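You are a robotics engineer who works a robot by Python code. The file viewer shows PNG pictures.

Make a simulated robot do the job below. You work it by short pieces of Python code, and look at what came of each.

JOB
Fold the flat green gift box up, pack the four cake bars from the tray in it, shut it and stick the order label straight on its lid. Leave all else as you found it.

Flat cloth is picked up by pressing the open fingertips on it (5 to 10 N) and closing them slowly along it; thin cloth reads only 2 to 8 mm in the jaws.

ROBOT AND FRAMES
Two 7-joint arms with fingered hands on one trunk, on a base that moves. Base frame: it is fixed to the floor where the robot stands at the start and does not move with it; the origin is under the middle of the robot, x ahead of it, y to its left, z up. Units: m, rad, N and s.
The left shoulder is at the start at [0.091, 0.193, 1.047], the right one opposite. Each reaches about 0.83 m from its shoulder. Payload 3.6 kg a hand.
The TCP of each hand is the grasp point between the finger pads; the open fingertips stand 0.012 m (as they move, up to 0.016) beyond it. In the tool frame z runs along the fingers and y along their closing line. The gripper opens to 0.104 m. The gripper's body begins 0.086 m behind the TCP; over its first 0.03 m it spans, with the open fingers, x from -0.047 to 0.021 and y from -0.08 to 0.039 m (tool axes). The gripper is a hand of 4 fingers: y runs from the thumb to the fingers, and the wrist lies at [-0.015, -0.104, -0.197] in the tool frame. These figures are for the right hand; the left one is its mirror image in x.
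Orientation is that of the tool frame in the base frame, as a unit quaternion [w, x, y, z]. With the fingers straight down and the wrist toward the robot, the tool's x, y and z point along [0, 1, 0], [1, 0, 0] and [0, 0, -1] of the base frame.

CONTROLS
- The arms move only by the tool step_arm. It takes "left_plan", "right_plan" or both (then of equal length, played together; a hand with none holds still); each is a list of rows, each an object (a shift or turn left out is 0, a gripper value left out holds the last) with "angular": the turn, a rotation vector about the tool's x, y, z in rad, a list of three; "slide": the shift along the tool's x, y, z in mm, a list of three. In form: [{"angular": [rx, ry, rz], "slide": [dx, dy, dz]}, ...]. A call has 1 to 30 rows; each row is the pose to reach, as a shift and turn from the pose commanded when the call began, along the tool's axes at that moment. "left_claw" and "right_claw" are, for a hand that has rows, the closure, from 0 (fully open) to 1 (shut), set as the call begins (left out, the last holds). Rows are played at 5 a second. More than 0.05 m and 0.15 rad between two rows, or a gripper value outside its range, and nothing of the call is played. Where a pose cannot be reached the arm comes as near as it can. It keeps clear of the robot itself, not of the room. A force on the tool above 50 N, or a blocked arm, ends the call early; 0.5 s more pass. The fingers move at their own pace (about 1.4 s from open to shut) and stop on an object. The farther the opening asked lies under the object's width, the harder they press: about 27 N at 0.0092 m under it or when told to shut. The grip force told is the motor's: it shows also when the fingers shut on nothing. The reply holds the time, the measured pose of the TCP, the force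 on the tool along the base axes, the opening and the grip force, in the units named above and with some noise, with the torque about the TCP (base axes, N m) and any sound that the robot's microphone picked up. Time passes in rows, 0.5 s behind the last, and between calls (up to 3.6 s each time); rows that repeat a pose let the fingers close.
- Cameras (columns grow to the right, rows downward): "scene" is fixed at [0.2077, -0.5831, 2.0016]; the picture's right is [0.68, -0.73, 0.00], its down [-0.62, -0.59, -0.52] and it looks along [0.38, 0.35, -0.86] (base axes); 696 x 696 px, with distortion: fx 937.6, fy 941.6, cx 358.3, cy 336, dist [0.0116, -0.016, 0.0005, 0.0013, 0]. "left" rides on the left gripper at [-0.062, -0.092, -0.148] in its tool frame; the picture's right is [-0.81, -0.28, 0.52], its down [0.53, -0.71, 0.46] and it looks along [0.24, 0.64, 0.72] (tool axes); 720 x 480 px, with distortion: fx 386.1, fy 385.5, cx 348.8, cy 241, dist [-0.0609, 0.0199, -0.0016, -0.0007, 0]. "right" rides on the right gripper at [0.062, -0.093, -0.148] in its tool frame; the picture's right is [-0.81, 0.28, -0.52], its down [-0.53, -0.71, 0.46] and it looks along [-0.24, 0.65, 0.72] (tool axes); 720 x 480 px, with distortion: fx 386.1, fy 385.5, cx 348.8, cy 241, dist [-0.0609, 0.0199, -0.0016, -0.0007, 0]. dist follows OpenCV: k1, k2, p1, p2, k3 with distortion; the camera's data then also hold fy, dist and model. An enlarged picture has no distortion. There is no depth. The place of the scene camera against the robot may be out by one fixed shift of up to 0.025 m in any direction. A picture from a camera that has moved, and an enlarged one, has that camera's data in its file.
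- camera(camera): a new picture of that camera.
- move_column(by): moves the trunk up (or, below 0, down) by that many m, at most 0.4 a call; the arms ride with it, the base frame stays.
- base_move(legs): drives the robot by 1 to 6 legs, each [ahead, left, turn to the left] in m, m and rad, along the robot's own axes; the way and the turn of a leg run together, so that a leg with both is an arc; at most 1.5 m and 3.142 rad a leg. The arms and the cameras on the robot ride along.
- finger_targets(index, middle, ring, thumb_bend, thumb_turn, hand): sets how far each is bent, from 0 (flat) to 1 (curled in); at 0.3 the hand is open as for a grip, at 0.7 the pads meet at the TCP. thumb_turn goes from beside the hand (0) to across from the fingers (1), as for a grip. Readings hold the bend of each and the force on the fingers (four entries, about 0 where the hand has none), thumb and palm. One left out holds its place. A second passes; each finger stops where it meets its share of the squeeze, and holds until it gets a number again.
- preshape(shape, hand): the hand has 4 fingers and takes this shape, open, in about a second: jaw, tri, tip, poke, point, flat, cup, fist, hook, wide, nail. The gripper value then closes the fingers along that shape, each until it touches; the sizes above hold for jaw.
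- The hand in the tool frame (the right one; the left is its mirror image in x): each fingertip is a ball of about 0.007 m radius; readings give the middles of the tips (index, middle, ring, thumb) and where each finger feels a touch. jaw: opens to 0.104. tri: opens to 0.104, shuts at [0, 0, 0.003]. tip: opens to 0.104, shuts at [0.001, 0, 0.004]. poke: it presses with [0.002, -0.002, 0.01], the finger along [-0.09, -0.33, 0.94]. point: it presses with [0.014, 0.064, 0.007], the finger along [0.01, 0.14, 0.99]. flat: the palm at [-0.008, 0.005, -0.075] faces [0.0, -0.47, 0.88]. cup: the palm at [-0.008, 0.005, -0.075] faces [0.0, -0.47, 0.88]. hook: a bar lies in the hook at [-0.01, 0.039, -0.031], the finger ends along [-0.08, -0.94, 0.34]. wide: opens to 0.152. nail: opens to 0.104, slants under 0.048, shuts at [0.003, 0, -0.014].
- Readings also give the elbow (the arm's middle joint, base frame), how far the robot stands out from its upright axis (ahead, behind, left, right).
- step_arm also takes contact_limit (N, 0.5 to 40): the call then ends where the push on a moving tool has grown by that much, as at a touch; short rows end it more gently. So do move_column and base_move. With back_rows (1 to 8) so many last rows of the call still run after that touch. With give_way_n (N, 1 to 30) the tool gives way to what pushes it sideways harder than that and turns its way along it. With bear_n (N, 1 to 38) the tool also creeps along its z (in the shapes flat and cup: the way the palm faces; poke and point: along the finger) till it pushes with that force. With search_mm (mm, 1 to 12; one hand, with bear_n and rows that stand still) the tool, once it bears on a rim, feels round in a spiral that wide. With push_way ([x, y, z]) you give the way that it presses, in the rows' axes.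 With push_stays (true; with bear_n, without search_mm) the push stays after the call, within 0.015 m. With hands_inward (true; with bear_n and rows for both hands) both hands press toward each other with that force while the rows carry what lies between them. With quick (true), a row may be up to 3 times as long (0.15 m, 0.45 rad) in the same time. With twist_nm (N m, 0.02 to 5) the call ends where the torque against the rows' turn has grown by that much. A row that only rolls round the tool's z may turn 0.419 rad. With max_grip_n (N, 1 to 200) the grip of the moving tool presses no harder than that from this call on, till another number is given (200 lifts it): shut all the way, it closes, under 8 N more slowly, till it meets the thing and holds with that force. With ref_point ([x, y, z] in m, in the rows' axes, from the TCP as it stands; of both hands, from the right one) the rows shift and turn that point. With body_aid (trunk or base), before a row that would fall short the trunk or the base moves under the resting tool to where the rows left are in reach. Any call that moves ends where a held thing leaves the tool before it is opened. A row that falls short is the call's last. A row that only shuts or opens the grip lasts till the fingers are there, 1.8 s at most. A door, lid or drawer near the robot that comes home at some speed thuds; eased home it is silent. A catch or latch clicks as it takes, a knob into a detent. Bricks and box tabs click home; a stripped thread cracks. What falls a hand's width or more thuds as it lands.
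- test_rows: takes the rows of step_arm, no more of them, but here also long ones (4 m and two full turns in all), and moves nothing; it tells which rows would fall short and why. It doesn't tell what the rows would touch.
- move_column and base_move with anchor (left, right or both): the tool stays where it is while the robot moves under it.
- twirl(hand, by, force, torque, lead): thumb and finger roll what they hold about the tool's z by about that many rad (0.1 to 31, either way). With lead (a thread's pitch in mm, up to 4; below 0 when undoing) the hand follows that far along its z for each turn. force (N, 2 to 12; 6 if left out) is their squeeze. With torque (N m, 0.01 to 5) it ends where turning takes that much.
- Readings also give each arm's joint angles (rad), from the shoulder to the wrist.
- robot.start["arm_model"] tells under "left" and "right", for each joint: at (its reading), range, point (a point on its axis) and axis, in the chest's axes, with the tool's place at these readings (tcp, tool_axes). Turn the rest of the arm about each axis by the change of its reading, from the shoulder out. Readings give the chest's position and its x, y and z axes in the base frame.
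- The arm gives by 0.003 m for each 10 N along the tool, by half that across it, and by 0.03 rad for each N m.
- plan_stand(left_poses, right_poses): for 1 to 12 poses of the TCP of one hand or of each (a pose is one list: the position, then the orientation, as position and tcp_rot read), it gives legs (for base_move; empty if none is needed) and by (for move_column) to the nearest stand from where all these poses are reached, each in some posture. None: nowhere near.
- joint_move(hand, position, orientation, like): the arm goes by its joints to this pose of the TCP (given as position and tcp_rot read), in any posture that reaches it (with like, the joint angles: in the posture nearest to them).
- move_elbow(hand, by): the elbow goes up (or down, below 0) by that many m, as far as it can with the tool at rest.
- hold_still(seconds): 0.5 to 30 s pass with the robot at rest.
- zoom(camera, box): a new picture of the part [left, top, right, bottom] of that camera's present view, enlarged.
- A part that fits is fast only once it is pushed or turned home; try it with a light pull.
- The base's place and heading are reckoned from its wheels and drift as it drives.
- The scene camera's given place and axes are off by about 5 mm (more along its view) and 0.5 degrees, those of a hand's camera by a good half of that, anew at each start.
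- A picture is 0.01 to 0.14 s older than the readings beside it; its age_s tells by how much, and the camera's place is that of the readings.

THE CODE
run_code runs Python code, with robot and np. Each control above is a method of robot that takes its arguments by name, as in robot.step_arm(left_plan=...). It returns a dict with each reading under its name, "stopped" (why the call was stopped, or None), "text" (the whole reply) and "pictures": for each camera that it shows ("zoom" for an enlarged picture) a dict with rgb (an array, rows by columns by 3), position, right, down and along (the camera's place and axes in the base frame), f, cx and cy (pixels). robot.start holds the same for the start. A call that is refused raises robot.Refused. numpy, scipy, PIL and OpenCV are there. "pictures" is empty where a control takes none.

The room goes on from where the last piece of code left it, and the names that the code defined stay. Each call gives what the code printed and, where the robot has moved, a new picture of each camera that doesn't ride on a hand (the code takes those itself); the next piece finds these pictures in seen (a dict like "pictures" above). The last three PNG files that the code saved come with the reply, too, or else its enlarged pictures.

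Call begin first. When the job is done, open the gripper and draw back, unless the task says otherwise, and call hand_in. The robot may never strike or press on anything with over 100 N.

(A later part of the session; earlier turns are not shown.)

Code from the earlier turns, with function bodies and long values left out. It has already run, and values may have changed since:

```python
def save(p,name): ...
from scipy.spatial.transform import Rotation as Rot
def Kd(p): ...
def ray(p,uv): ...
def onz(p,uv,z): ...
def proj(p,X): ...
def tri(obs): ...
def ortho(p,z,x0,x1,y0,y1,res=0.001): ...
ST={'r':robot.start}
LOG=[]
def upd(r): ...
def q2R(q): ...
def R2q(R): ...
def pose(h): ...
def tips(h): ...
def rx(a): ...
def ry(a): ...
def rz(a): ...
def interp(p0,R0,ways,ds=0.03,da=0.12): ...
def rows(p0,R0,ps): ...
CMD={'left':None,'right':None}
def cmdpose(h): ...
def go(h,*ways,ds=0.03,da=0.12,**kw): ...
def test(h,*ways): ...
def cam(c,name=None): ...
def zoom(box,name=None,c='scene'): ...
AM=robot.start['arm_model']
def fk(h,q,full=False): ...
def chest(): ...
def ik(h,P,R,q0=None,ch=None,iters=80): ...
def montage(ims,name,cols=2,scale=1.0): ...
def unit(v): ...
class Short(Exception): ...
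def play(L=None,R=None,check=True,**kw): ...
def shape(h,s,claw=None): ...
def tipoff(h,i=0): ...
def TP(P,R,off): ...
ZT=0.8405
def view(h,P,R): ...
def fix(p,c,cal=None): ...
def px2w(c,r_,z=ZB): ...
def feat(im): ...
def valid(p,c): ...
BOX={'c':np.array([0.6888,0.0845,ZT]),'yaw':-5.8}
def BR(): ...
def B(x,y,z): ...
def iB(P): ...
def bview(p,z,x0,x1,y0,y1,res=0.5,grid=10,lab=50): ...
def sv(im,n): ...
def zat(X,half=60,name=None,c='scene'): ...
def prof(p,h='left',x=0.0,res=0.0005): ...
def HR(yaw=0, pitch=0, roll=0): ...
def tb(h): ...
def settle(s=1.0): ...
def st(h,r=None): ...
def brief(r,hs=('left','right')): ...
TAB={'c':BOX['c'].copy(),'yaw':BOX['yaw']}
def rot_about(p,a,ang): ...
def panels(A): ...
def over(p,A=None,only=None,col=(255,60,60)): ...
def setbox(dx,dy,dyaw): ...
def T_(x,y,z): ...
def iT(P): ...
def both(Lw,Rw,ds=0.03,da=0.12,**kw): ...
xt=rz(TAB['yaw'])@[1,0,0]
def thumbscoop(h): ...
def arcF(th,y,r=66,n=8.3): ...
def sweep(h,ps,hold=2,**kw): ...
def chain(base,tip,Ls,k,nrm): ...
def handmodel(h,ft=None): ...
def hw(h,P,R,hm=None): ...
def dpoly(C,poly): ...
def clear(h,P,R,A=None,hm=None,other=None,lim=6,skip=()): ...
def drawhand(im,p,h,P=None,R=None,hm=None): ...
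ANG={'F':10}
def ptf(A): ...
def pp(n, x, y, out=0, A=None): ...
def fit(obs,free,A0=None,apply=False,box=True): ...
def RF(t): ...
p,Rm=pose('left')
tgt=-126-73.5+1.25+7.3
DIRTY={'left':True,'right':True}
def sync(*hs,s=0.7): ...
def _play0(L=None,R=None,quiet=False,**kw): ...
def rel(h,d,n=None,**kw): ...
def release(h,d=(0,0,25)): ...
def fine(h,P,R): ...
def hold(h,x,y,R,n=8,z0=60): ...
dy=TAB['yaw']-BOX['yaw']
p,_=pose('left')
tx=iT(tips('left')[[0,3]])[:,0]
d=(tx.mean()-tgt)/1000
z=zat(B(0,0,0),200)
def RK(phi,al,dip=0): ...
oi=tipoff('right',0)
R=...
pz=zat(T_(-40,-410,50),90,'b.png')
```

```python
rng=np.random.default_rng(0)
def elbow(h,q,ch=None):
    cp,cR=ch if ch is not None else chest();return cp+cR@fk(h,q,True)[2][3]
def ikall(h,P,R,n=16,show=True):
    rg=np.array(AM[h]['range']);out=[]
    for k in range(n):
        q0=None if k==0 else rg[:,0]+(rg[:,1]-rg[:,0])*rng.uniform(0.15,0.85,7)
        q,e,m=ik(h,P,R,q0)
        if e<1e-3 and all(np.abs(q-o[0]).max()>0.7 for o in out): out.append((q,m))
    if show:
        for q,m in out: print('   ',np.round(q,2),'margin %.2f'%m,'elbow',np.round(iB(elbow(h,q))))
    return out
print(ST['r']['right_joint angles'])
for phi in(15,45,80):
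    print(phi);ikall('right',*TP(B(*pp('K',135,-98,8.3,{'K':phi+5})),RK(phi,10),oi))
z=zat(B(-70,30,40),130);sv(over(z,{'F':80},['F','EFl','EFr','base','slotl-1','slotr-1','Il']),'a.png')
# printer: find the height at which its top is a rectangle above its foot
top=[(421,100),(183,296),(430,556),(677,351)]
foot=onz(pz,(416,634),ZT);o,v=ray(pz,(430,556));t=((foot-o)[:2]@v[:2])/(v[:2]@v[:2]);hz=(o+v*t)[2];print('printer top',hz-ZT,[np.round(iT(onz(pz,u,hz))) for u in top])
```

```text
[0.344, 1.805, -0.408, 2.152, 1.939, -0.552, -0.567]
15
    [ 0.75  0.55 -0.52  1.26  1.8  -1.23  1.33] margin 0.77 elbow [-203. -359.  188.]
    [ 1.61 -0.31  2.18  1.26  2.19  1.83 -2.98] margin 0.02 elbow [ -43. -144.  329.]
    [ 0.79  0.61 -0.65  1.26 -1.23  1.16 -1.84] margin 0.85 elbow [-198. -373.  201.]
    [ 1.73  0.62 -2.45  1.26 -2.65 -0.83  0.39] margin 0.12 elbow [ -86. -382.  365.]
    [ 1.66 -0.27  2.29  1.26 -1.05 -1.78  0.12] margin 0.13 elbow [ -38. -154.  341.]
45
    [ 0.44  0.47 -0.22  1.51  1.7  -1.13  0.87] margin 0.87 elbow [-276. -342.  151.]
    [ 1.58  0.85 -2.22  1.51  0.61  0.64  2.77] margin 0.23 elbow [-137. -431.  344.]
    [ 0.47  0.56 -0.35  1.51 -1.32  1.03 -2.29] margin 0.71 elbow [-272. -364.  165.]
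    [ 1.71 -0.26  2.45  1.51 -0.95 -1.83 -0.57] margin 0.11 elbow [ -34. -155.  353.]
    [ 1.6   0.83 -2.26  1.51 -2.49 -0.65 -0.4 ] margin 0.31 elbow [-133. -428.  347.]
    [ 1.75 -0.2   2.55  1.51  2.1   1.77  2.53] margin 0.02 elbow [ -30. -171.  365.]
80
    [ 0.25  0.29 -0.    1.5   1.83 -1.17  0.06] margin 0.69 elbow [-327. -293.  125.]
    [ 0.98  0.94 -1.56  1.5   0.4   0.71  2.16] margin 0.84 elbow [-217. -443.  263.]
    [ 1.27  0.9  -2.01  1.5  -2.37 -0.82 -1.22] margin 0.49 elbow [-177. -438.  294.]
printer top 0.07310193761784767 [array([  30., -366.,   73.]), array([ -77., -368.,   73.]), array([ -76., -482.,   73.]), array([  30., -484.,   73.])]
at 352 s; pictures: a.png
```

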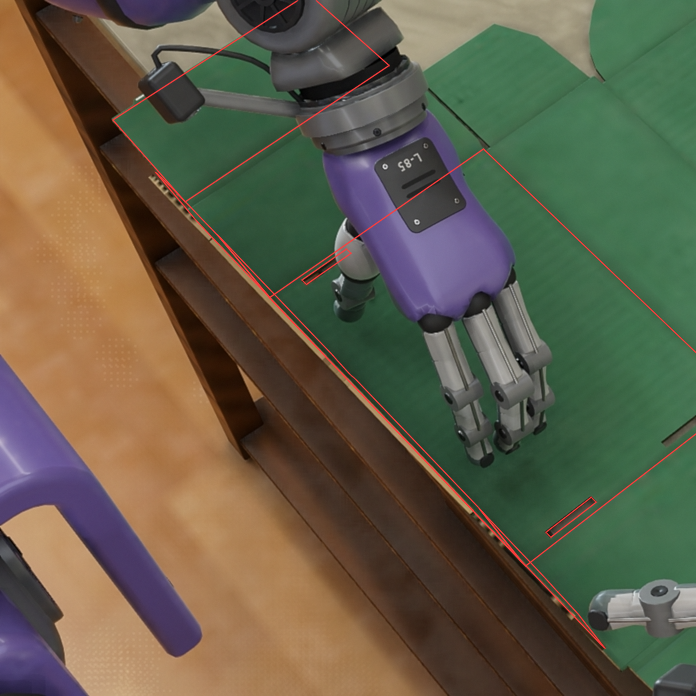

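```python
ANG['F']=78
def tpoly(pts): return np.array([T_(*p) for p in pts])
EXTRA={'printerTop':tpoly([(32,-364,74),(-110,-364,74),(-110,-485,74),(32,-485,74)]),'printerSide':tpoly([(32,-364,0),(-80,-364,0),(-80,-364,74),(32,-364,74)]),
 'card':tpoly([(180,-165,0),(180,-620,0),(230,-620,280),(230,-165,280)]),'glass':tpoly([(400,600,0),(400,-300,0),(400,-300,400),(400,600,400)])}
def forearm(h,P,R,q0=None):
    q,e,m=ik(h,P,R,q0);el=iB(elbow(h,q));w=iB(P+R@[-0.015 if h=='right' else 0.015,-0.104,-0.197])
    C=np.linspace(w,el,12);d={k:round(float((dpoly(C,iB(v))-55).min())) for k,v in EXTRA.items()}
    return 'ik %.3f m %.2f'%(e,m),{k:v for k,v in d.items() if v<25},'elbow',np.round(el)
Rr=RK(12,5);P0=TP(B(130,-215,24),Rr,oi)
print(clear('right',*P0,lim=12),forearm('right',*P0,[0.75,0.55,-0.52,1.26,1.8,-1.23,1.33]))
go('right',TP(B(110,-230,130),RK(30,-30),oi),TP(B(130,-215,60),Rr,oi))
print(ST['r']['right_joint angles'],iB(ST['r']['right_elbow']))
```

```text
[('f10', 'table', 5.6), ('f11', 'table', 4.6), ('f12', 'table', 5.1), ('f20', 'table', 11.9), ('f21', 'table', 7.1), ('f22', 'table', 6.9)] ('ik 0.000 m 0.60', {}, 'elbow', array([-205., -402.,  222.]))
right tcp [ 111.6 -217.5  122.1] tips [[131.3, -211.8, 61.4], [114.8, -208.7, 54.4], [98.3, -213.6, 51.3], [212.6, -300.0, 165.4]] touch None F [ 0.3 -0.7  0.5] ff [0.1, 0.0, 0.0, 0.0, 0.0, 0.1]
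   t 359.9 stopped: None 
[0.798, 0.73, -0.412, 1.244, 1.841, -1.435, 1.386] [-207.624  -404.9425  231.7   ]
at 360 s; pictures: scene
```

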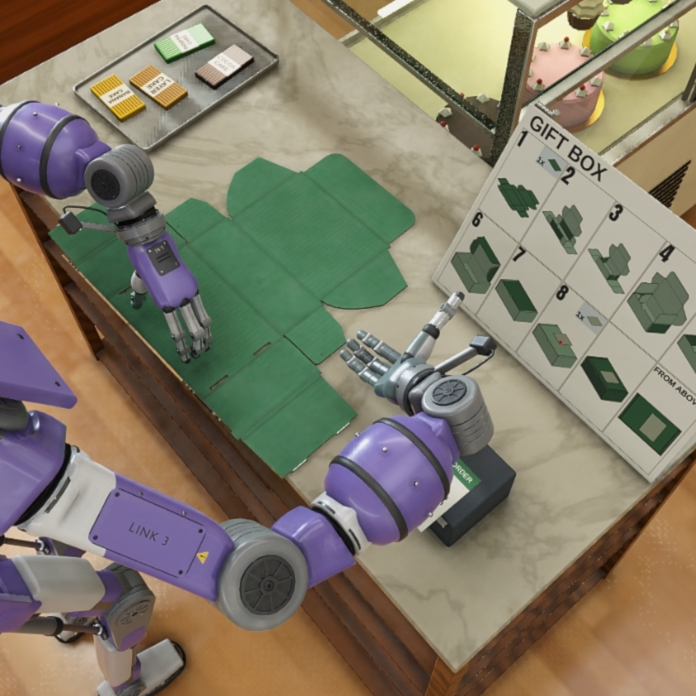

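```python
sync();go('right',TP(B(134,-205,25),Rr,oi))
Rl=HR(-88,9,-10);ot=tipoff('left',3)
P=TP(B(-62,45,16),Rl,ot);print(clear('left',*P,lim=14))
go('left',P);sync('left')
go('left',TP(B(-62,45,5),Rl,ot),ds=0.002)
p1=fix(cam('right','a.png'),'right');zat(B(100,-30,20),190,'b.png');
```

```text
right tcp [ 115.4 -211.6   84.2] tips [[135.0, -205.9, 23.5], [118.5, -202.8, 16.5], [102.0, -207.8, 13.4], [216.6, -293.9, 127.4]] touch None F [0.3 0.3 0.2] ff [0.0, 0.1, 0.0, 0.1, 0.0, 0.0]
   t 364.4 stopped: None 
[('t2', 'base', 6.5), ('f01', 'F', 13.6), ('f02', 'F', 9.0), ('t1', 'F', 11.2), ('t2', 'F', 6.1)]
left tcp [-58.4 -12.7  23.4] tips [[-62.2, -70.2, 30.8], [-44.0, -71.0, 26.8], [-27.9, -70.7, 27.7], [-61.6, 46.5, 13.4]] touch None F [-0.6  0.5 -0.7] ff [0.1, 0.0, 0.0, 0.1, 0.0, 0.1]
   t 366.1 stopped: None 
  off left [-0.8 -3.   4.3] ang 0.4
left tcp [-59.5 -17.2  19.2] tips [[-63.4, -74.7, 26.2], [-45.2, -75.5, 22.1], [-29.1, -75.2, 22.8], [-63.6, 42.7, 8.8]] touch [None, None, None, [-59.1, 48.9, 2.7]] F [0.1 0.5 6.8] ff [0.0, 0.1, 0.0, 0.0, 7.6, 0.1]
   t 369.2 stopped: None
at 369 s; pictures: scene, a.png, b.png
```

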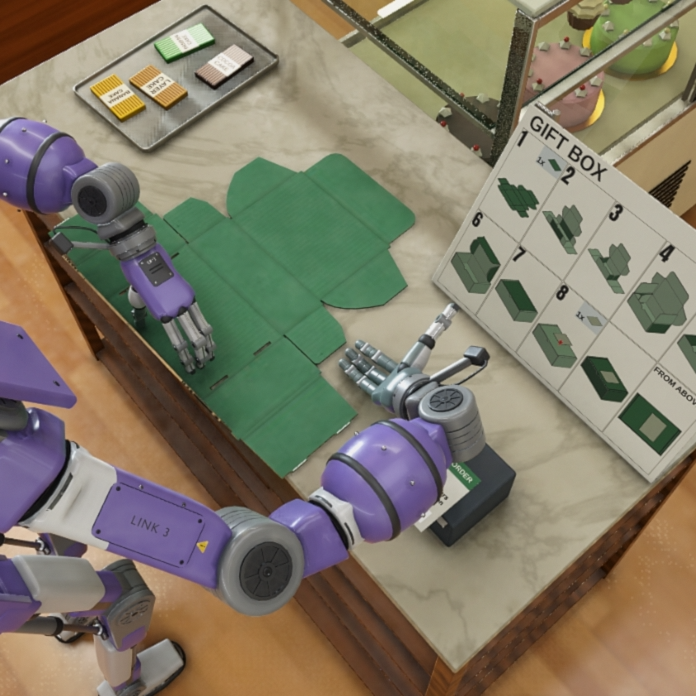

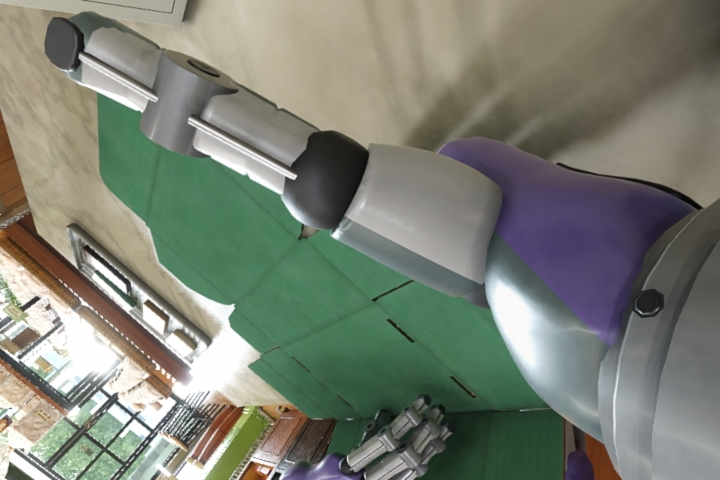

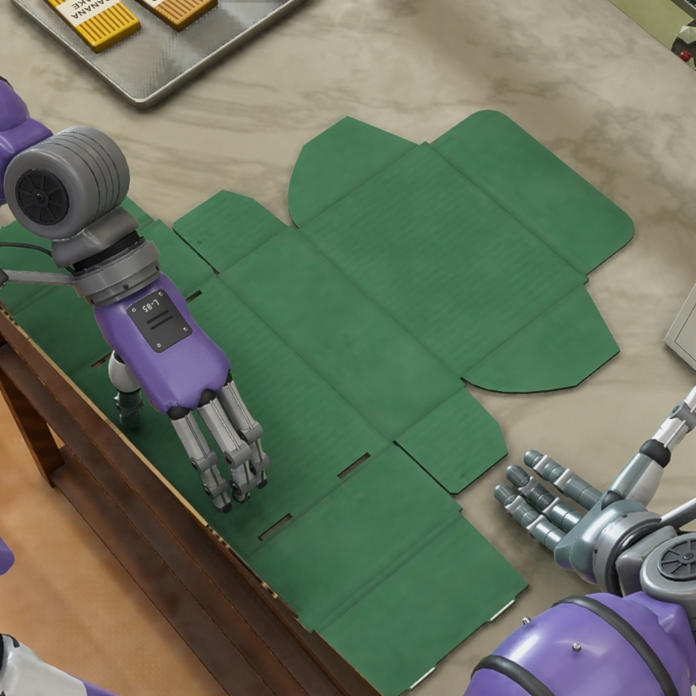

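```python
go('left',TP(B(-65,45,-1),Rl,ot),ds=0.0015)
zz=zat(B(100,-30,20),190);sv(over(zz),'b.png')
```

```text
off left [ 0.4 -1.1  4.5] ang 0.5
left tcp [-61.3 -15.3  13.4] tips [[-65.2, -72.8, 20.3], [-47.0, -73.6, 16.2], [-31.0, -73.3, 16.9], [-66.6, 41.9, 3.5]] touch [None, None, None, [-62.8, 46.3, -4.1]] F [-0.2  2.3  6.1] ff [0.1, 0.0, 0.1, 0.0, 6.2, 0.0]
   t 370.6 stopped: None
at 371 s; pictures: scene, b.png
```

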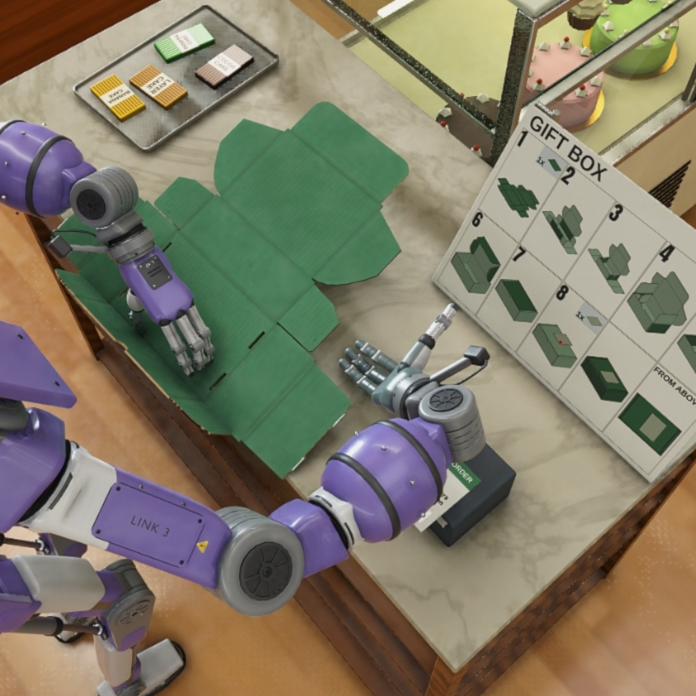

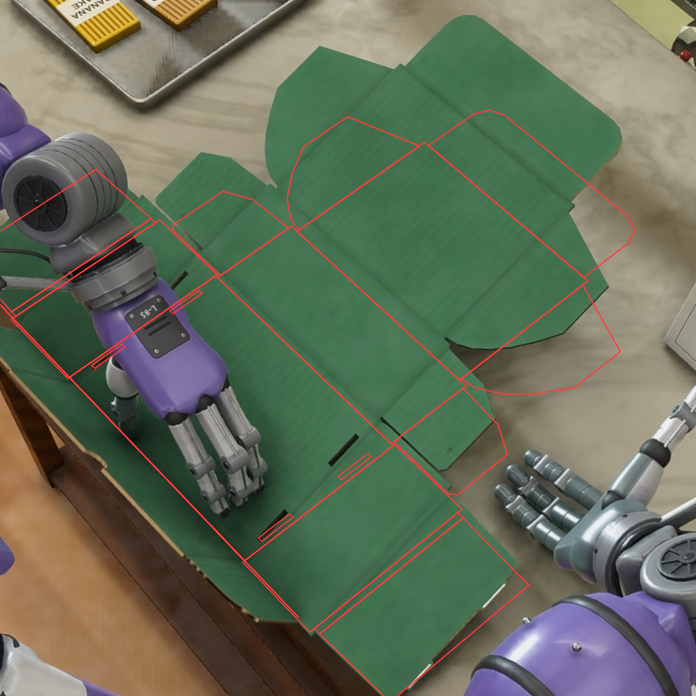

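```python
Rr=RK(15,8)
print(clear('right',*TP(B(130,-98,28),Rr,oi),A={'F':78,'K':40},lim=6))
go('right',TP(B(130,-185,28),Rr,oi),TP(B(130,-98,28),Rr,oi),ds=0.012)
go('left',TP(B(-62,45,25),Rl,ot),ds=0.003)
zz=zat(B(60,-30,20),190);sv(over(zz),'b.png')
```

```text
[('f12', 'K', 3.1), ('f21', 'K', -0.8), ('f22', 'K', -4.7), ('f00', 'EKr', -4.6), ('f01', 'EKr', 4.2), ('f10', 'EKr', -9.0), ('f20', 'EKr', -9.2), ('f21', 'EKr', -9.1), ('f22', 'EKr', -5.2)]
right tcp [ 108.9 -108.8   88.5] tips [[131.5, -100.2, 29.2], [115.3, -96.9, 21.5], [99.0, -101.9, 17.4], [208.8, -192.0, 133.0]] touch None F [ 1.  -1.1  0.5] ff [0.0, 0.1, 0.0, 0.1, 0.0, 1.5]
   t 376.3 stopped: None 
left tcp [-59.1 -16.5  34.6] tips [[-63.1, -74.0, 42.2], [-44.9, -74.9, 38.1], [-27.6, -74.9, 38.2], [-62.5, 41.4, 23.8]] touch None F [ 0.1 -0.5  0.2] ff [0.1, 0.0, 0.0, 0.0, 0.0, 0.0]
   t 379.2 stopped: None
at 380 s; pictures: scene, b.png
```

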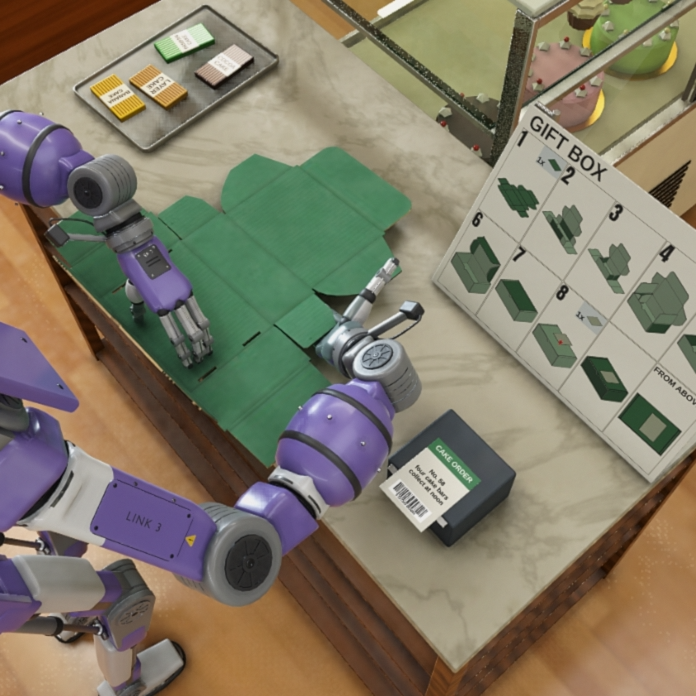

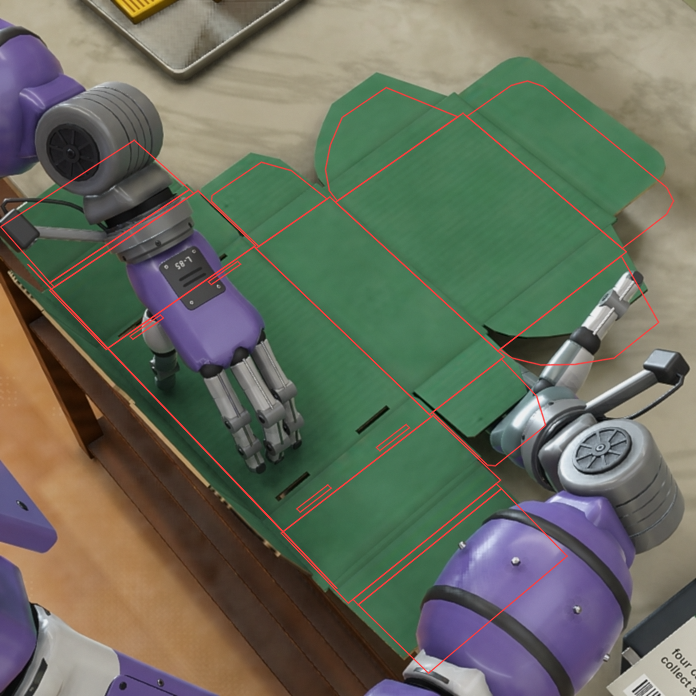

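```python
Rl=HR(-85,1.0,0)
go('left',(B(-30,10,55),HR(-85,3,-4)),(B(18,5,45),Rl),quiet=True);sync('left')
go('left',(B(18,5,10),Rl),ds=0.003)
r=play(L=[cmdpose('left')]*8,bear_n=16,push_stays=True);st('right')
zz=zat(B(40,-10,20),170);sv(over(zz),'b.png')
```

```text
off left [ 0.5 -1.5  6.1] ang 1.5
left tcp [18.5  3.5 16.1] tips [[16.4, -54.5, 15.7], [34.3, -54.6, 15.4], [52.1, -53.7, 17.9], [12.8, 63.3, 12.1]] touch [None, [38.7, -57.1, 7.5], None, [12.9, 62.9, 5.7]] F [ 0.1  1.7 14.9] ff [0.1, 12.2, 0.1, 0.1, 3.1, 0.0]
   t 388.3 stopped: None 
left tcp [18.9  3.1 13.8] tips [[17.1, -54.9, 12.9], [35.7, -55.8, 12.8], [52.7, -54.0, 15.2], [13.6, 60.6, 11.1]] touch [None, [37.7, -58.7, 5.0], None, [10.8, 64.9, 4.0]] F [ 1.   2.6 15.3] ff [0.0, 10.7, 0.0, 0.0, 4.5, 0.1]
   t 390.5 stopped: None {'left_still pressing with': 16}
right tcp [ 109.2 -108.2   85.3] tips [[143.5, -100.5, 24.0], [115.8, -96.8, 16.0], [98.9, -101.3, 13.0], [209.1, -191.2, 130.1]] touch [None, None, [97.7, -103.3, 15.8], None] F [-0.8 -1.  -8.8] ff [0.3, 0.2, 7.3, 0.0, 0.1, 0.1]
at 391 s; pictures: scene, b.png
```

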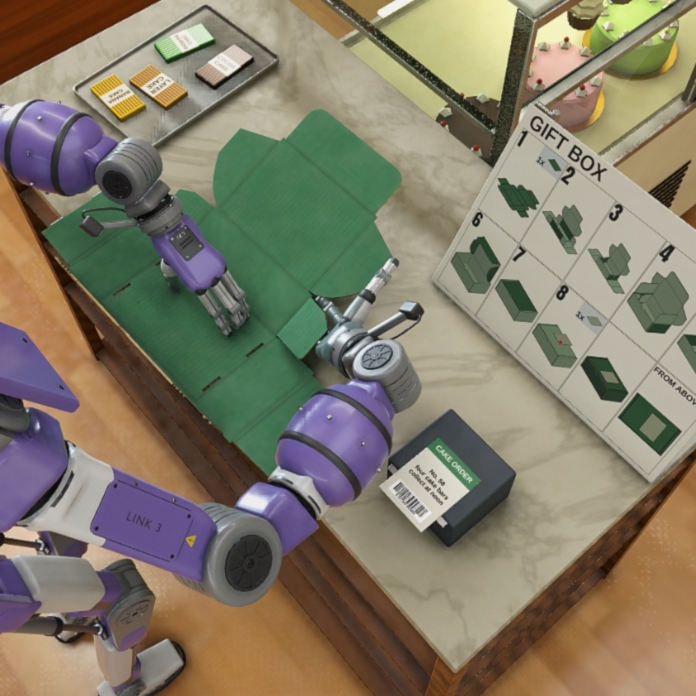

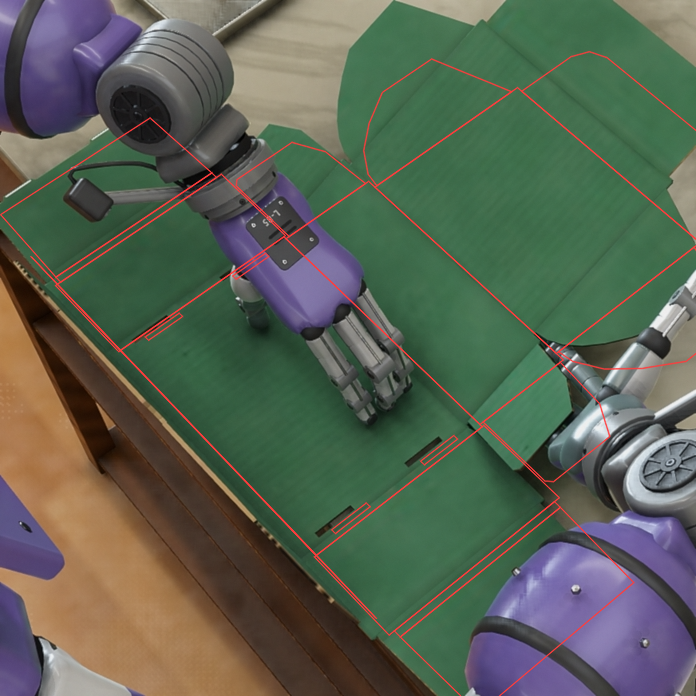

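```python
fit([(zz,(151,328),'base',-39,106.5),(zz,(335,521),'base',-39,-106.5),(zz,(424,452),'base',39,-106.5),(zz,(484,20),'Lid',295,102),(zz,(670,185),'Lid',295,-102),(zz,(538,337),'K',152,-109.5),(zz,(519,470),'EKr',78,-177)],['K','Lid','EKr'],{'F':78,'K':20,'EKr':30},apply=True)
print('box in table frame',iT(BOX['c']),BOX['yaw']-TAB['yaw']);st('right');st('left')
sv(over(zz),'b.png')
def KP(k,phi,al=12,r=62,y=-104,dip=0): return TP(B(*pp('K',73.5+r,y,8.3,{'K':k})),RK(phi,al,dip),oi)
for k,phi in((30,40),(45,55),(60,68),(75,78)):
    P=KP(k,phi);A={'F':78,'K':k,'EKr':22}
    print(k,clear('right',*P,A,lim=4),forearm('right',*P),[c for c in clear('left',*pose('left'),A,lim=6) if c[1] not in('base','table')])
```

```text
box [-7.1  6.2 -0.2] {'K': 27.0, 'Lid': -5.8, 'EKr': 20.0} res mm [-0.2 -1.2  0.8 -1.8  0.6 -1.1 -2.2  1.6  1.5 -1.   0.7  1.9 -1.1  1.7]
box in table frame [-129.7626    5.7022    0.    ] 2.4329347083897557
right tcp [ 116.6 -114.    85.3] tips [[150.8, -106.3, 24.0], [123.1, -102.6, 16.0], [106.3, -107.1, 13.0], [216.8, -196.8, 130.1]] touch [None, None, [105.1, -109.2, 15.8], None] F [-0.8 -1.  -8.8] ff [0.3, 0.2, 7.3, 0.0, 0.1, 0.1]
left tcp [26.  -3.  13.8] tips [[24.3, -61.0, 12.9], [43.0, -61.8, 12.8], [60.0, -60.0, 15.2], [20.5, 54.5, 11.1]] touch [None, [44.9, -64.7, 5.0], None, [17.7, 58.7, 4.0]] F [ 1.   2.6 15.3] ff [0.0, 10.7, 0.0, 0.0, 4.5, 0.1]
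30 [('f02', 'K', 2.8), ('f02', 'EKr', 2.8), ('wrist', 'printerTop', -2.4), ('wrist', 'printerSide', -2.4), ('f10', 'table', -4.2), ('f11', 'table', -3.7), ('f12', 'table', -2.5), ('f20', 'table', -7.1), ('f21', 'table', -8.0), ('f22', 'table', -7.5)] ('ik 0.000 m 0.82', {'printerTop': -5, 'printerSide': -5}, 'elbow', array([-250., -343.,  154.])) []
45 [('f02', 'K', 2.8), ('f02', 'EKr', 2.8), ('wrist', 'printerTop', -10.3), ('wrist', 'printerSide', -3.3), ('f20', 'table', 0.9), ('f21', 'table', -0.1), ('f22', 'table', 0.4)] ('ik 0.000 m 0.80', {'printerTop': -13, 'printerSide': -6}, 'elbow', array([-276., -329.,  141.])) []
60 [('f02', 'K', 3.2), ('f02', 'EKr', 3.2), ('wrist', 'printerTop', -11.9)] ('ik 0.000 m 0.75', {'printerTop': -15, 'printerSide': 4}, 'elbow', array([-294., -315.,  133.])) []
75 [('wrist', 'printerTop', -2.4)] ('ik 0.000 m 0.71', {'printerTop': -5, 'printerSide': 17}, 'elbow', array([-309., -304.,  128.])) []
at 391 s; pictures: b.png
```

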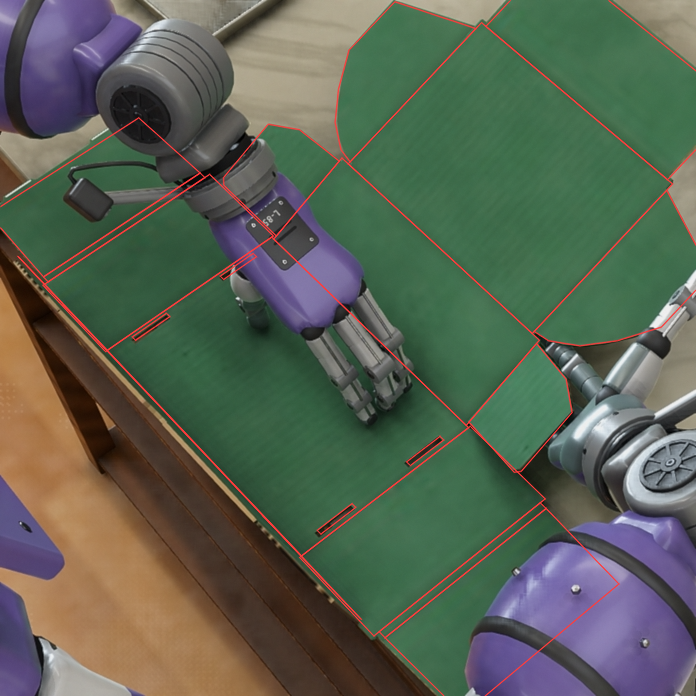

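```python
PATH=[(36,32,5,8),(45,48,3,15),(60,62,2,18),(75,72,2,20),(95,80,2,22),(114,90,2,25)]
for k,phi,al,dip in PATH:
    P=KP(k,phi,al,62,-100,dip);A={'F':78,'K':k,'EKr':22}
    print(k,clear('right',*P,A,lim=4),forearm('right',*P),[c for c in clear('left',*pose('left'),A,lim=6) if c[1] not in('base','table')])
```

```text
36 [('f01', 'K', 3.8), ('f02', 'K', 3.3), ('f22', 'K', 1.1), ('f01', 'EKr', 3.5), ('f02', 'EKr', 3.3), ('f21', 'EKr', 3.3), ('f22', 'EKr', 1.1), ('f22', 'table', 2.3)] ('ik 0.000 m 0.86', {}, 'elbow', array([-225., -378.,  183.])) []
45 [('f01', 'K', 1.2), ('f02', 'K', 1.1), ('f02', 'Lid', 3.9), ('f00', 'EKr', 3.2), ('f01', 'EKr', 0.9), ('f02', 'EKr', 1.1), ('f01', 'Dr', 1.1), ('f02', 'Dr', 2.1)] ('ik 0.000 m 0.86', {}, 'elbow', array([-249., -388.,  182.])) []
60 [('f01', 'K', 0.7), ('f02', 'K', 0.9), ('f02', 'Lid', 3.6), ('f00', 'EKr', 3.6), ('f01', 'EKr', 0.6), ('f02', 'EKr', 0.9), ('f20', 'EKr', 3.9), ('f00', 'Dr', 2.8), ('f01', 'Dr', 0.1), ('f02', 'Dr', 1.5)] ('ik 0.000 m 0.73', {}, 'elbow', array([-284., -395.,  178.])) []
75 [('f01', 'K', 1.5), ('f02', 'K', 2.0), ('f22', 'K', 3.1), ('f01', 'EKr', 1.6), ('f02', 'EKr', 2.1), ('f20', 'EKr', 3.3), ('f22', 'EKr', 3.1), ('f00', 'Dr', 0.9), ('f01', 'Dr', 0.1), ('f02', 'Dr', 2.3)] ('ik 0.000 m 0.65', {}, 'elbow', array([-312., -396.,  175.])) []
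95 [('f12', 'K', 1.0), ('f22', 'K', -1.6), ('f12', 'EKr', 2.1), ('f20', 'EKr', 3.0), ('f21', 'EKr', 1.0), ('f22', 'EKr', -2.7), ('f00', 'Dr', 0.4), ('f01', 'Dr', 1.4)] ('ik 0.000 m 0.58', {}, 'elbow', array([-344., -394.,  173.])) [('f20', 'K', -1.6), ('f21', 'K', -0.1), ('f22', 'K', 2.1), ('f20', 'Lid', -2.6), ('flange', 'Lid', -8.7), ('palm', 'Lid', -5.6), ('wrist', 'Lid', -26.0), ('wrist', 'T', -21.9), ('flange', 'Dl', -2.9), ('wrist', 'Dl', -26.8)]
114 [('f12', 'K', -1.8), ('f22', 'K', -1.0), ('f12', 'EKr', -0.7), ('f20', 'EKr', 4.0), ('f21', 'EKr', -1.4), ('f22', 'EKr', -6.3), ('f00', 'Dr', 1.6), ('f01', 'Dr', 3.6)] ('ik 0.000 m 0.55', {}, 'elbow', array([-379., -377.,  166.])) [('f10', 'K', -8.9), ('f11', 'K', -4.0), ('f20', 'K', 0.2), ('f21', 'K', -9.0), ('f22', 'K', -8.5), ('f00', 'Lid', 2.2), ('f10', 'Lid', -9.5), ('f11', 'Lid', 5.3), ('flange', 'Lid', -10.6), ('palm', 'Lid', -15.7), ('t0', 'Lid', -6.3), ('wrist', 'Lid', -9.7), ('wrist', 'T', -6.2), ('flange', 'Dl', 2.4), ('wrist', 'Dl', -10.2)]
at 391 s; pictures: none, as the robot has not moved
```

```python
def kpath(k):
    a=np.array(PATH);return KP(k,*[np.interp(k,a[:,0],a[:,i]) for i in(1,2)],58,-101,np.interp(k,a[:,0],a[:,3]))
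r=play(L=[pose('left')]*4,bear_n=20,push_stays=True,quiet=True)
go('right',kpath(36),kpath(45),ds=0.004,da=0.05)
go('right',kpath(55),kpath(63),kpath(72),ds=0.004,da=0.05);settle(3);st('right');st('left')
zz=zat(B(40,-10,60),170);sv(over(zz,{'F':78,'K':72,'EKr':20}),'b.png')
```

```text
right tcp [  72.  -108.5   75. ] tips [[144.0, -100.1, 61.6], [114.5, -106.2, 20.4], [103.4, -115.0, 10.3], [137.2, -160.0, 184.5]] touch [[131.2, -128.6, 71.2], None, None, None] F [ 2.2 -3.2 -2.2] ff [4.3, 0.3, 0.0, 0.0, 0.0, 0.0]
   t 399.0 stopped: None {'left_still pressing with': 20}
  off right [ 2.5 -3.  -0.8] ang 0.7
right tcp [  40.2 -108.3   69.8] tips [[111.3, -97.6, 83.0], [100.0, -108.1, 35.0], [92.6, -116.9, 21.7], [60.2, -148.7, 199.6]] touch [[95.9, -134.2, 91.4], None, [68.3, -176.8, 53.5], None] F [ 3.1 -4.6 -2.5] ff [4.7, 0.0, 0.5, 0.0, 0.0, 0.1]
   t 402.1 stopped: None {'left_still pressing with': 20}
right tcp [  40.5 -107.1   70.6] tips [[111.2, -96.2, 84.8], [100.4, -106.6, 36.0], [88.2, -112.0, 25.6], [60.2, -147.8, 200.3]] touch [[94.1, -134.4, 92.4], None, [65.8, -177.4, 55.3], None] F [ 2.  -3.4 -2.4] ff [2.8, 0.0, 0.6, 0.0, 0.0, 0.1]
left tcp [25.2 -4.4 12.6] tips [[23.3, -62.5, 11.7], [40.9, -62.1, 10.1], [58.9, -61.5, 14.0], [19.2, 53.1, 9.8]] touch [None, [38.7, -66.0, 2.9], None, [16.2, 59.1, 2.5]] F [-0.3  1.7 20.5] ff [0.0, 12.7, 0.1, 0.0, 8.6, 0.1]
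at 406 s; pictures: scene, b.png
```

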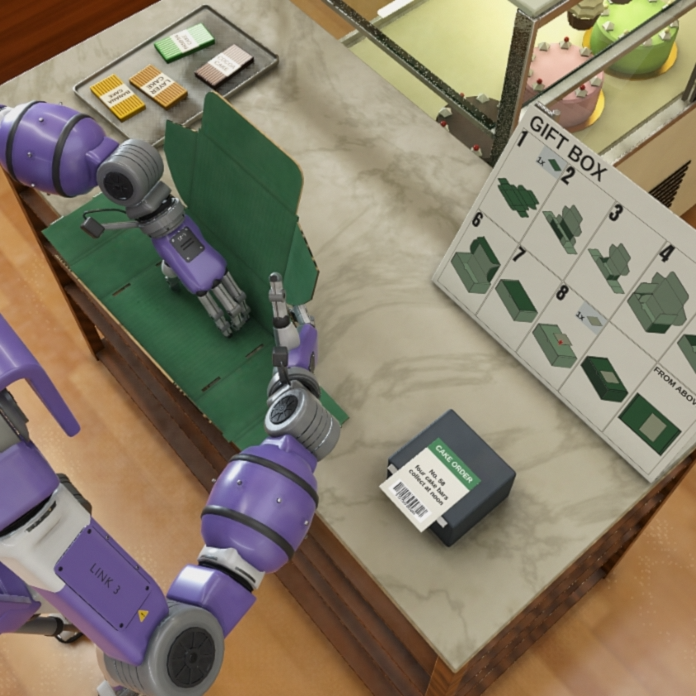

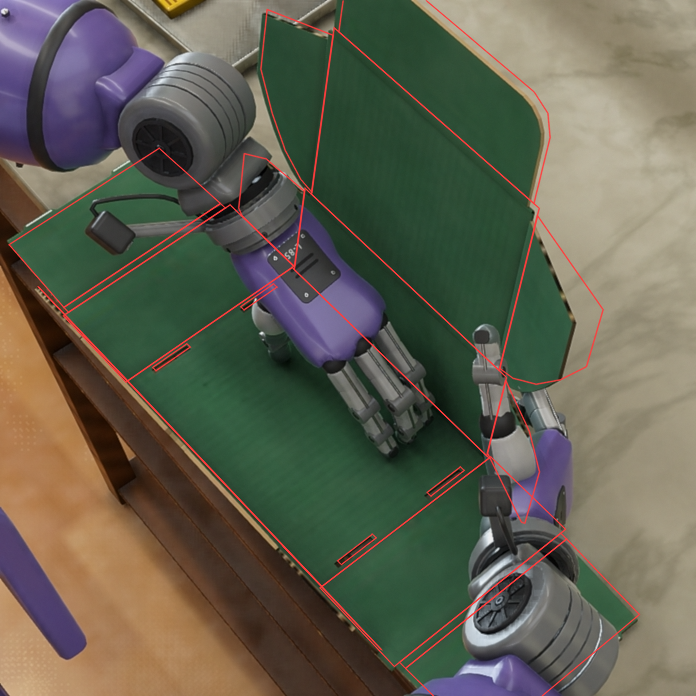

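```python
go('right',kpath(60),kpath(48),ds=0.008,da=0.06,quiet=True)
rel('right',(18,-25,0),quiet=True);rel('right',(0,-65,25))
r=upd(robot.finger_targets(hand='right',index=0.25,middle=0.25,ring=0.25));settle(1);print(ST['r']['right_fingertips'])
zz=zat(B(60,-10,60),190);sv(over(zz,{'F':78,'K':45}),'b.png')
```

```text
right tcp [  83.7 -197.7   99.2] tips [[154.1, -187.6, 91.7], [128.9, -195.4, 46.9], [111.4, -200.1, 39.9], [143.8, -246.9, 212.6]] touch None F [ 0.5 -0.1  0.1] ff [0.0, 0.1, 0.0, 0.1, 0.0, 0.0]
   t 413.5 stopped: None {'left_still pressing with': 20}
[[0.0066, 0.0652, 0.0005], [-0.011, 0.0683, 0.0025], [-0.0279, 0.0674, -0.0023], [0.1079, -0.0284, -0.0802]]
at 417 s; pictures: scene, b.png
```

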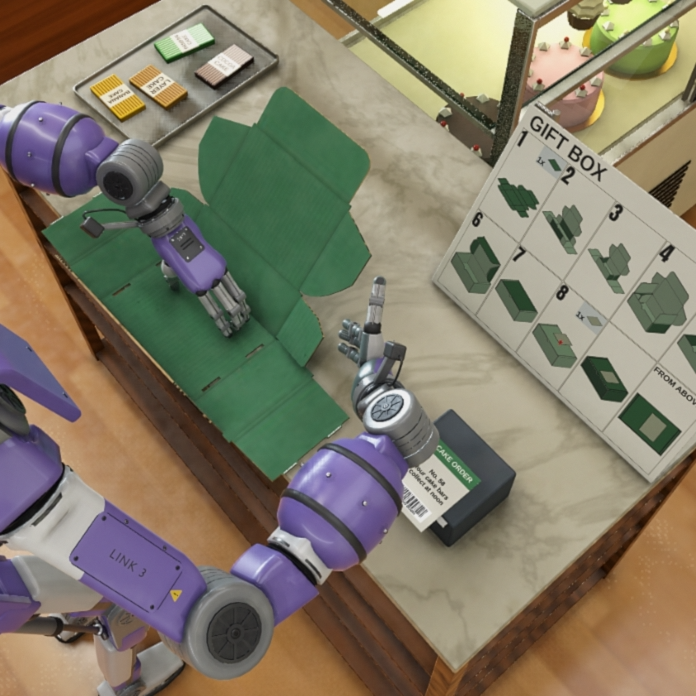

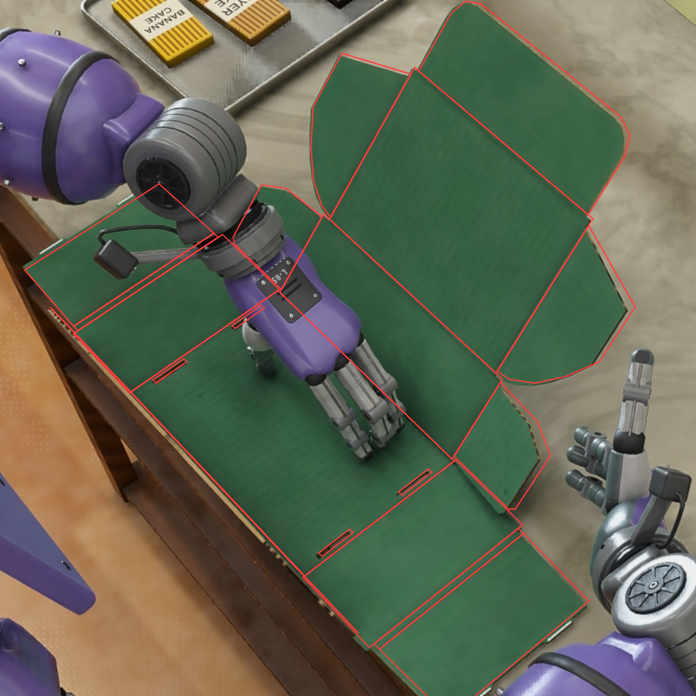

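```python
ANG.update(K=45,Lid=0,EKr=10,Dr=6)
r=upd(robot.finger_targets(hand='right',index=0.28,middle=0.1,ring=0.08));settle(1);print(ST['r']['right_fingertips']);oi=tipoff('right',0)
A=dict(ANG,K=117,Lid=3,F=80)
for yaw,pit,roll,x,y in((-70,2,15,-8,-10),(-60,3,12,-5,-10),(-50,3,8,0,-10),(-65,3,20,0,-10)):
    R=HR(yaw,pit,roll);P=B(x,y,13);print(yaw,roll,np.round(iB(P+np.array(ST['r']['left_fingertips'])@R.T)).tolist(),[c for c in clear('left',P,R,A,lim=12) if c[1] not in('base','table')],ik('left',P,R)[1:])
PATH=[(40,42,38,14),(45,48,40,15),(60,62,42,18),(75,74,42,20),(95,86,42,22),(116,100,42,26)]
def kpath(k,y=-55,r=58):
    a=np.array(PATH);return KP(k,*[np.interp(k,a[:,0],a[:,i]) for i in(1,2)],r,y,np.interp(k,a[:,0],a[:,3]))
for k in(40,45,60,75,95,116):
    P=kpath(k);print(k,clear('right',*P,dict(ANG,K=max(k,45)),lim=6),forearm('right',*P))
```

```text
[[0.006, 0.062, 0.0013], [-0.0107, 0.0925, -0.0071], [-0.031, 0.0901, -0.0145], [0.1079, -0.0284, -0.0802]]
-70 15 [[5.0, -66.0, 10.0], [23.0, -62.0, 14.0], [38.0, -57.0, 22.0], [-28.0, 44.0, 10.0]] [('f20', 'K', 5.5), ('f21', 'K', 6.1), ('f22', 'K', 10.4), ('f20', 'Lid', 0.1), ('f21', 'Lid', 6.2), ('flange', 'Lid', 1.1), ('palm', 'Lid', -2.0), ('wrist', 'Lid', -6.8), ('flange', 'T', 1.3), ('wrist', 'T', -18.0), ('wrist', 'Dl', 1.1)] (np.float64(2.7968768412700478e-05), 0.3519080700727266)
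-60 12 [[18.0, -63.0, 12.0], [34.0, -56.0, 15.0], [49.0, -48.0, 21.0], [-34.0, 40.0, 9.0]] [('f10', 'K', 5.4), ('f11', 'K', 5.9), ('f20', 'K', -4.7), ('f21', 'K', -4.0), ('f22', 'K', 0.6), ('f10', 'Lid', 5.9), ('f11', 'Lid', 7.0), ('f20', 'Lid', -8.6), ('f21', 'Lid', -0.4), ('flange', 'Lid', 2.9), ('palm', 'Lid', -9.9), ('wrist', 'Lid', -2.4), ('flange', 'T', 3.4), ('wrist', 'T', -13.9), ('wrist', 'Dl', 7.3)] (np.float64(2.9052997339910845e-05), 0.346719391597909)
-50 8 [[32.0, -59.0, 12.0], [47.0, -48.0, 14.0], [60.0, -38.0, 19.0], [-37.0, 34.0, 9.0]] [('f10', 'K', -9.0), ('f11', 'K', -8.5), ('f12', 'K', 0.8), ('f20', 'K', -4.4), ('f21', 'K', -8.7), ('f22', 'K', -8.2), ('f00', 'Lid', 10.9), ('f10', 'Lid', -7.4), ('f11', 'Lid', 4.1), ('f20', 'Lid', -3.7), ('f21', 'Lid', 5.9), ('flange', 'Lid', -0.7), ('palm', 'Lid', -13.3), ('wrist', 'Lid', -3.6), ('flange', 'T', 0.5), ('wrist', 'T', -15.8), ('wrist', 'Dl', 9.4)] (np.float64(2.973777701323e-05), 0.35496506018603524)
-65 20 [[18.0, -65.0, 11.0], [35.0, -59.0, 16.0], [49.0, -53.0, 25.0], [-24.0, 43.0, 9.0]] [('f10', 'K', 10.5), ('f11', 'K', 11.0), ('f20', 'K', -1.5), ('f21', 'K', -1.0), ('f22', 'K', 0.8), ('f10', 'Lid', 10.8), ('f11', 'Lid', 11.3), ('f20', 'Lid', -2.1), ('f21', 'Lid', -0.4), ('flange', 'Lid', 10.8), ('palm', 'Lid', -3.5), ('wrist', 'Lid', 7.9), ('wrist', 'T', -1.7)] (np.float64(3.0127169270231845e-05), 0.3376045355699233)
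40 [('f02', 'K', 5.1), ('t0', 'Dr', -8.4), ('t1', 'Dr', -7.8), ('t2', 'Dr', -7.3), ('f10', 'table', -8.5), ('f11', 'table', -8.0), ('f12', 'table', -7.5), ('f20', 'table', -8.5), ('f21', 'table', -8.0), ('f22', 'table', -7.5), ('palm', 'table', -6.3)] ('ik 0.004 m 0.23', {'printerTop': 10, 'printerSide': 9}, 'elbow', array([ -89., -266.,  233.]))
45 [('f02', 'K', 0.0), ('t0', 'Dr', -7.6), ('t1', 'Dr', -4.6), ('t2', 'Dr', 0.9), ('f10', 'table', -4.4), ('f11', 'table', -6.2), ('f12', 'table', -5.7), ('f20', 'table', -8.5), ('f21', 'table', -8.0), ('f22', 'table', -7.5), ('palm', 'table', -2.2)] ('ik 0.004 m 0.22', {'printerTop': 10, 'printerSide': 10}, 'elbow', array([ -88., -266.,  236.]))
60 [('f02', 'K', 0.1), ('t0', 'Dr', -13.0), ('t1', 'Dr', -10.0), ('t2', 'Dr', -4.6), ('f20', 'table', 2.8), ('f21', 'table', -3.7), ('f22', 'table', -7.0)] ('ik 0.000 m 0.34', {'printerTop': 16, 'printerSide': 16}, 'elbow', array([-119., -300.,  213.]))
75 [('f02', 'K', 0.0), ('t0', 'Dr', -8.8), ('t1', 'Dr', -8.8), ('t2', 'Dr', -8.3), ('f22', 'table', 3.7)] ('ik 0.000 m 0.47', {}, 'elbow', array([-153., -332.,  199.]))
95 [('f02', 'K', 0.1), ('t0', 'Dr', 3.5), ('f02', 'otherhand', -1.4)] ('ik 0.000 m 0.59', {}, 'elbow', array([-188., -356.,  189.]))
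116 [('f02', 'K', 0.1), ('f01', 'otherhand', -0.7), ('f02', 'otherhand', -15.2)] ('ik 0.000 m 0.74', {}, 'elbow', array([-229., -376.,  181.]))
at 422 s; pictures: scene
```

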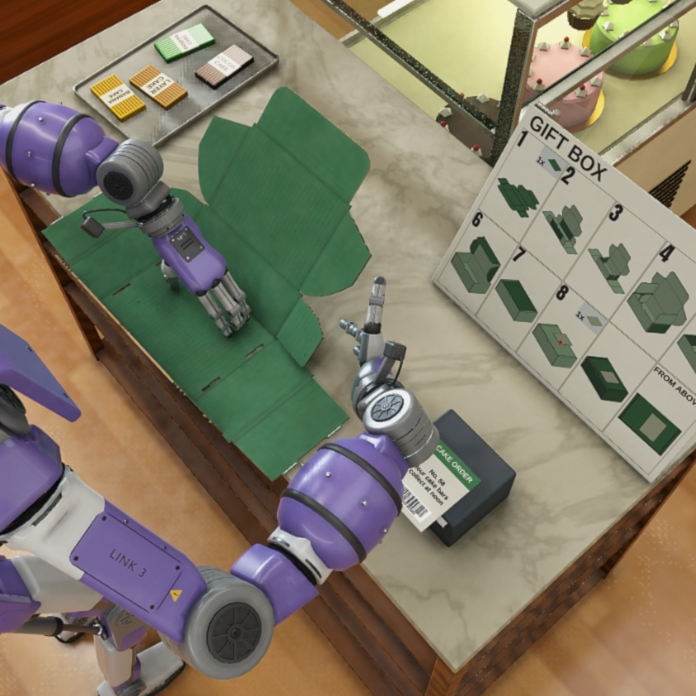

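```python
r=upd(robot.finger_targets(hand='right',index=0.28,middle=0.2,ring=0.18,thumb_bend=0.7,thumb_turn=0.0));settle(1.5);print(ST['r']['right_fingertips']);oi=tipoff('right',0)
A=dict(ANG,K=116,Lid=2,F=80)
for yaw,pit,roll,x,y in((-70,2,22,-14,-10),(-72,2,20,-18,-10),(-66,2,22,-12,-10)):
    R=HR(yaw,pit,roll);P=B(x,y,13);print(yaw,roll,np.round(iB(P+np.array(ST['r']['left_fingertips'])@R.T)).tolist(),[c for c in clear('left',P,R,A,lim=12) if c[1] not in('base','table')],ik('left',P,R)[1:])
PATH=[(40,40,30,14,92),(45,45,30,15,90),(60,60,35,18,72),(75,74,40,20,60),(95,86,42,22,58),(116,100,42,26,58)]
def kpath(k,y=-60,out=8.3):
    a=np.array(PATH);ph,al,dip,r=[np.interp(k,a[:,0],a[:,i]) for i in(1,2,3,4)]
    return TP(B(*pp('K',73.5+r,y,out,{'K':k})),RK(ph,al,dip),oi)
for k in(40,45,60,75,95,116):
    P=kpath(k);print(k,clear('right',*P,dict(ANG,K=max(k,45)),lim=6),forearm('right',*P))
```

```text
[[0.006, 0.062, 0.0013], [-0.0112, 0.0778, -0.0005], [-0.029, 0.0771, -0.0067], [0.0948, 0.0108, -0.0625]]
-70 22 [[-0.0, -66.0, 10.0], [17.0, -62.0, 15.0], [31.0, -57.0, 25.0], [-34.0, 45.0, 10.0]] [('t0', 'F', 10.1)] (np.float64(3.4937850986915674e-05), 0.3041932564334804)
-72 20 [[-6.0, -67.0, 10.0], [11.0, -63.0, 15.0], [26.0, -59.0, 24.0], [-36.0, 46.0, 10.0]] [('t0', 'F', 10.0), ('wrist', 'T', 11.0)] (np.float64(3.45707035752206e-05), 0.3056400320723647)
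-66 22 [[6.0, -65.0, 10.0], [22.0, -60.0, 15.0], [36.0, -54.0, 25.0], [-35.0, 43.0, 10.0]] [('t0', 'F', 10.7)] (np.float64(3.570232141308732e-05), 0.30370877416026376)
40 [('t0', 'Dr', -14.2), ('t1', 'Dr', -9.0), ('t2', 'Dr', -1.5)] ('ik 0.000 m 0.43', {'printerTop': 20, 'printerSide': 20}, 'elbow', array([-120., -304.,  214.]))
45 [('f02', 'K', 5.9), ('f01', 'Lid', 4.8), ('f02', 'Lid', 0.0), ('t2', 'Lid', 5.5), ('palm', 'Dr', 2.2), ('t0', 'Dr', -1.7), ('t1', 'Dr', -1.5), ('t2', 'Dr', -5.5)] ('ik 0.000 m 0.47', {}, 'elbow', array([-134., -316.,  206.]))
60 [('f02', 'K', 0.1), ('f02', 'Lid', 2.3), ('t2', 'Lid', 0.5), ('t0', 'Dr', -11.5), ('t1', 'Dr', -9.1), ('t2', 'Dr', -8.8)] ('ik 0.000 m 0.48', {'printerTop': 24, 'printerSide': 24}, 'elbow', array([-152., -329.,  198.]))
75 [('f02', 'K', 0.1), ('t2', 'Lid', 4.6), ('t0', 'Dr', -6.7), ('t1', 'Dr', -3.1), ('t2', 'Dr', -0.5)] ('ik 0.000 m 0.50', {}, 'elbow', array([-163., -339.,  195.]))
95 [('f02', 'K', 0.0), ('f02', 'otherhand', 0.1)] ('ik 0.000 m 0.59', {}, 'elbow', array([-189., -358.,  190.]))
116 [('f02', 'K', 0.1), ('f01', 'otherhand', 3.6), ('f02', 'otherhand', -10.7), ('f12', 'otherhand', -6.7), ('f22', 'otherhand', 3.3)] ('ik 0.000 m 0.73', {}, 'elbow', array([-229., -378.,  182.]))
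at 427 s; pictures: scene
```

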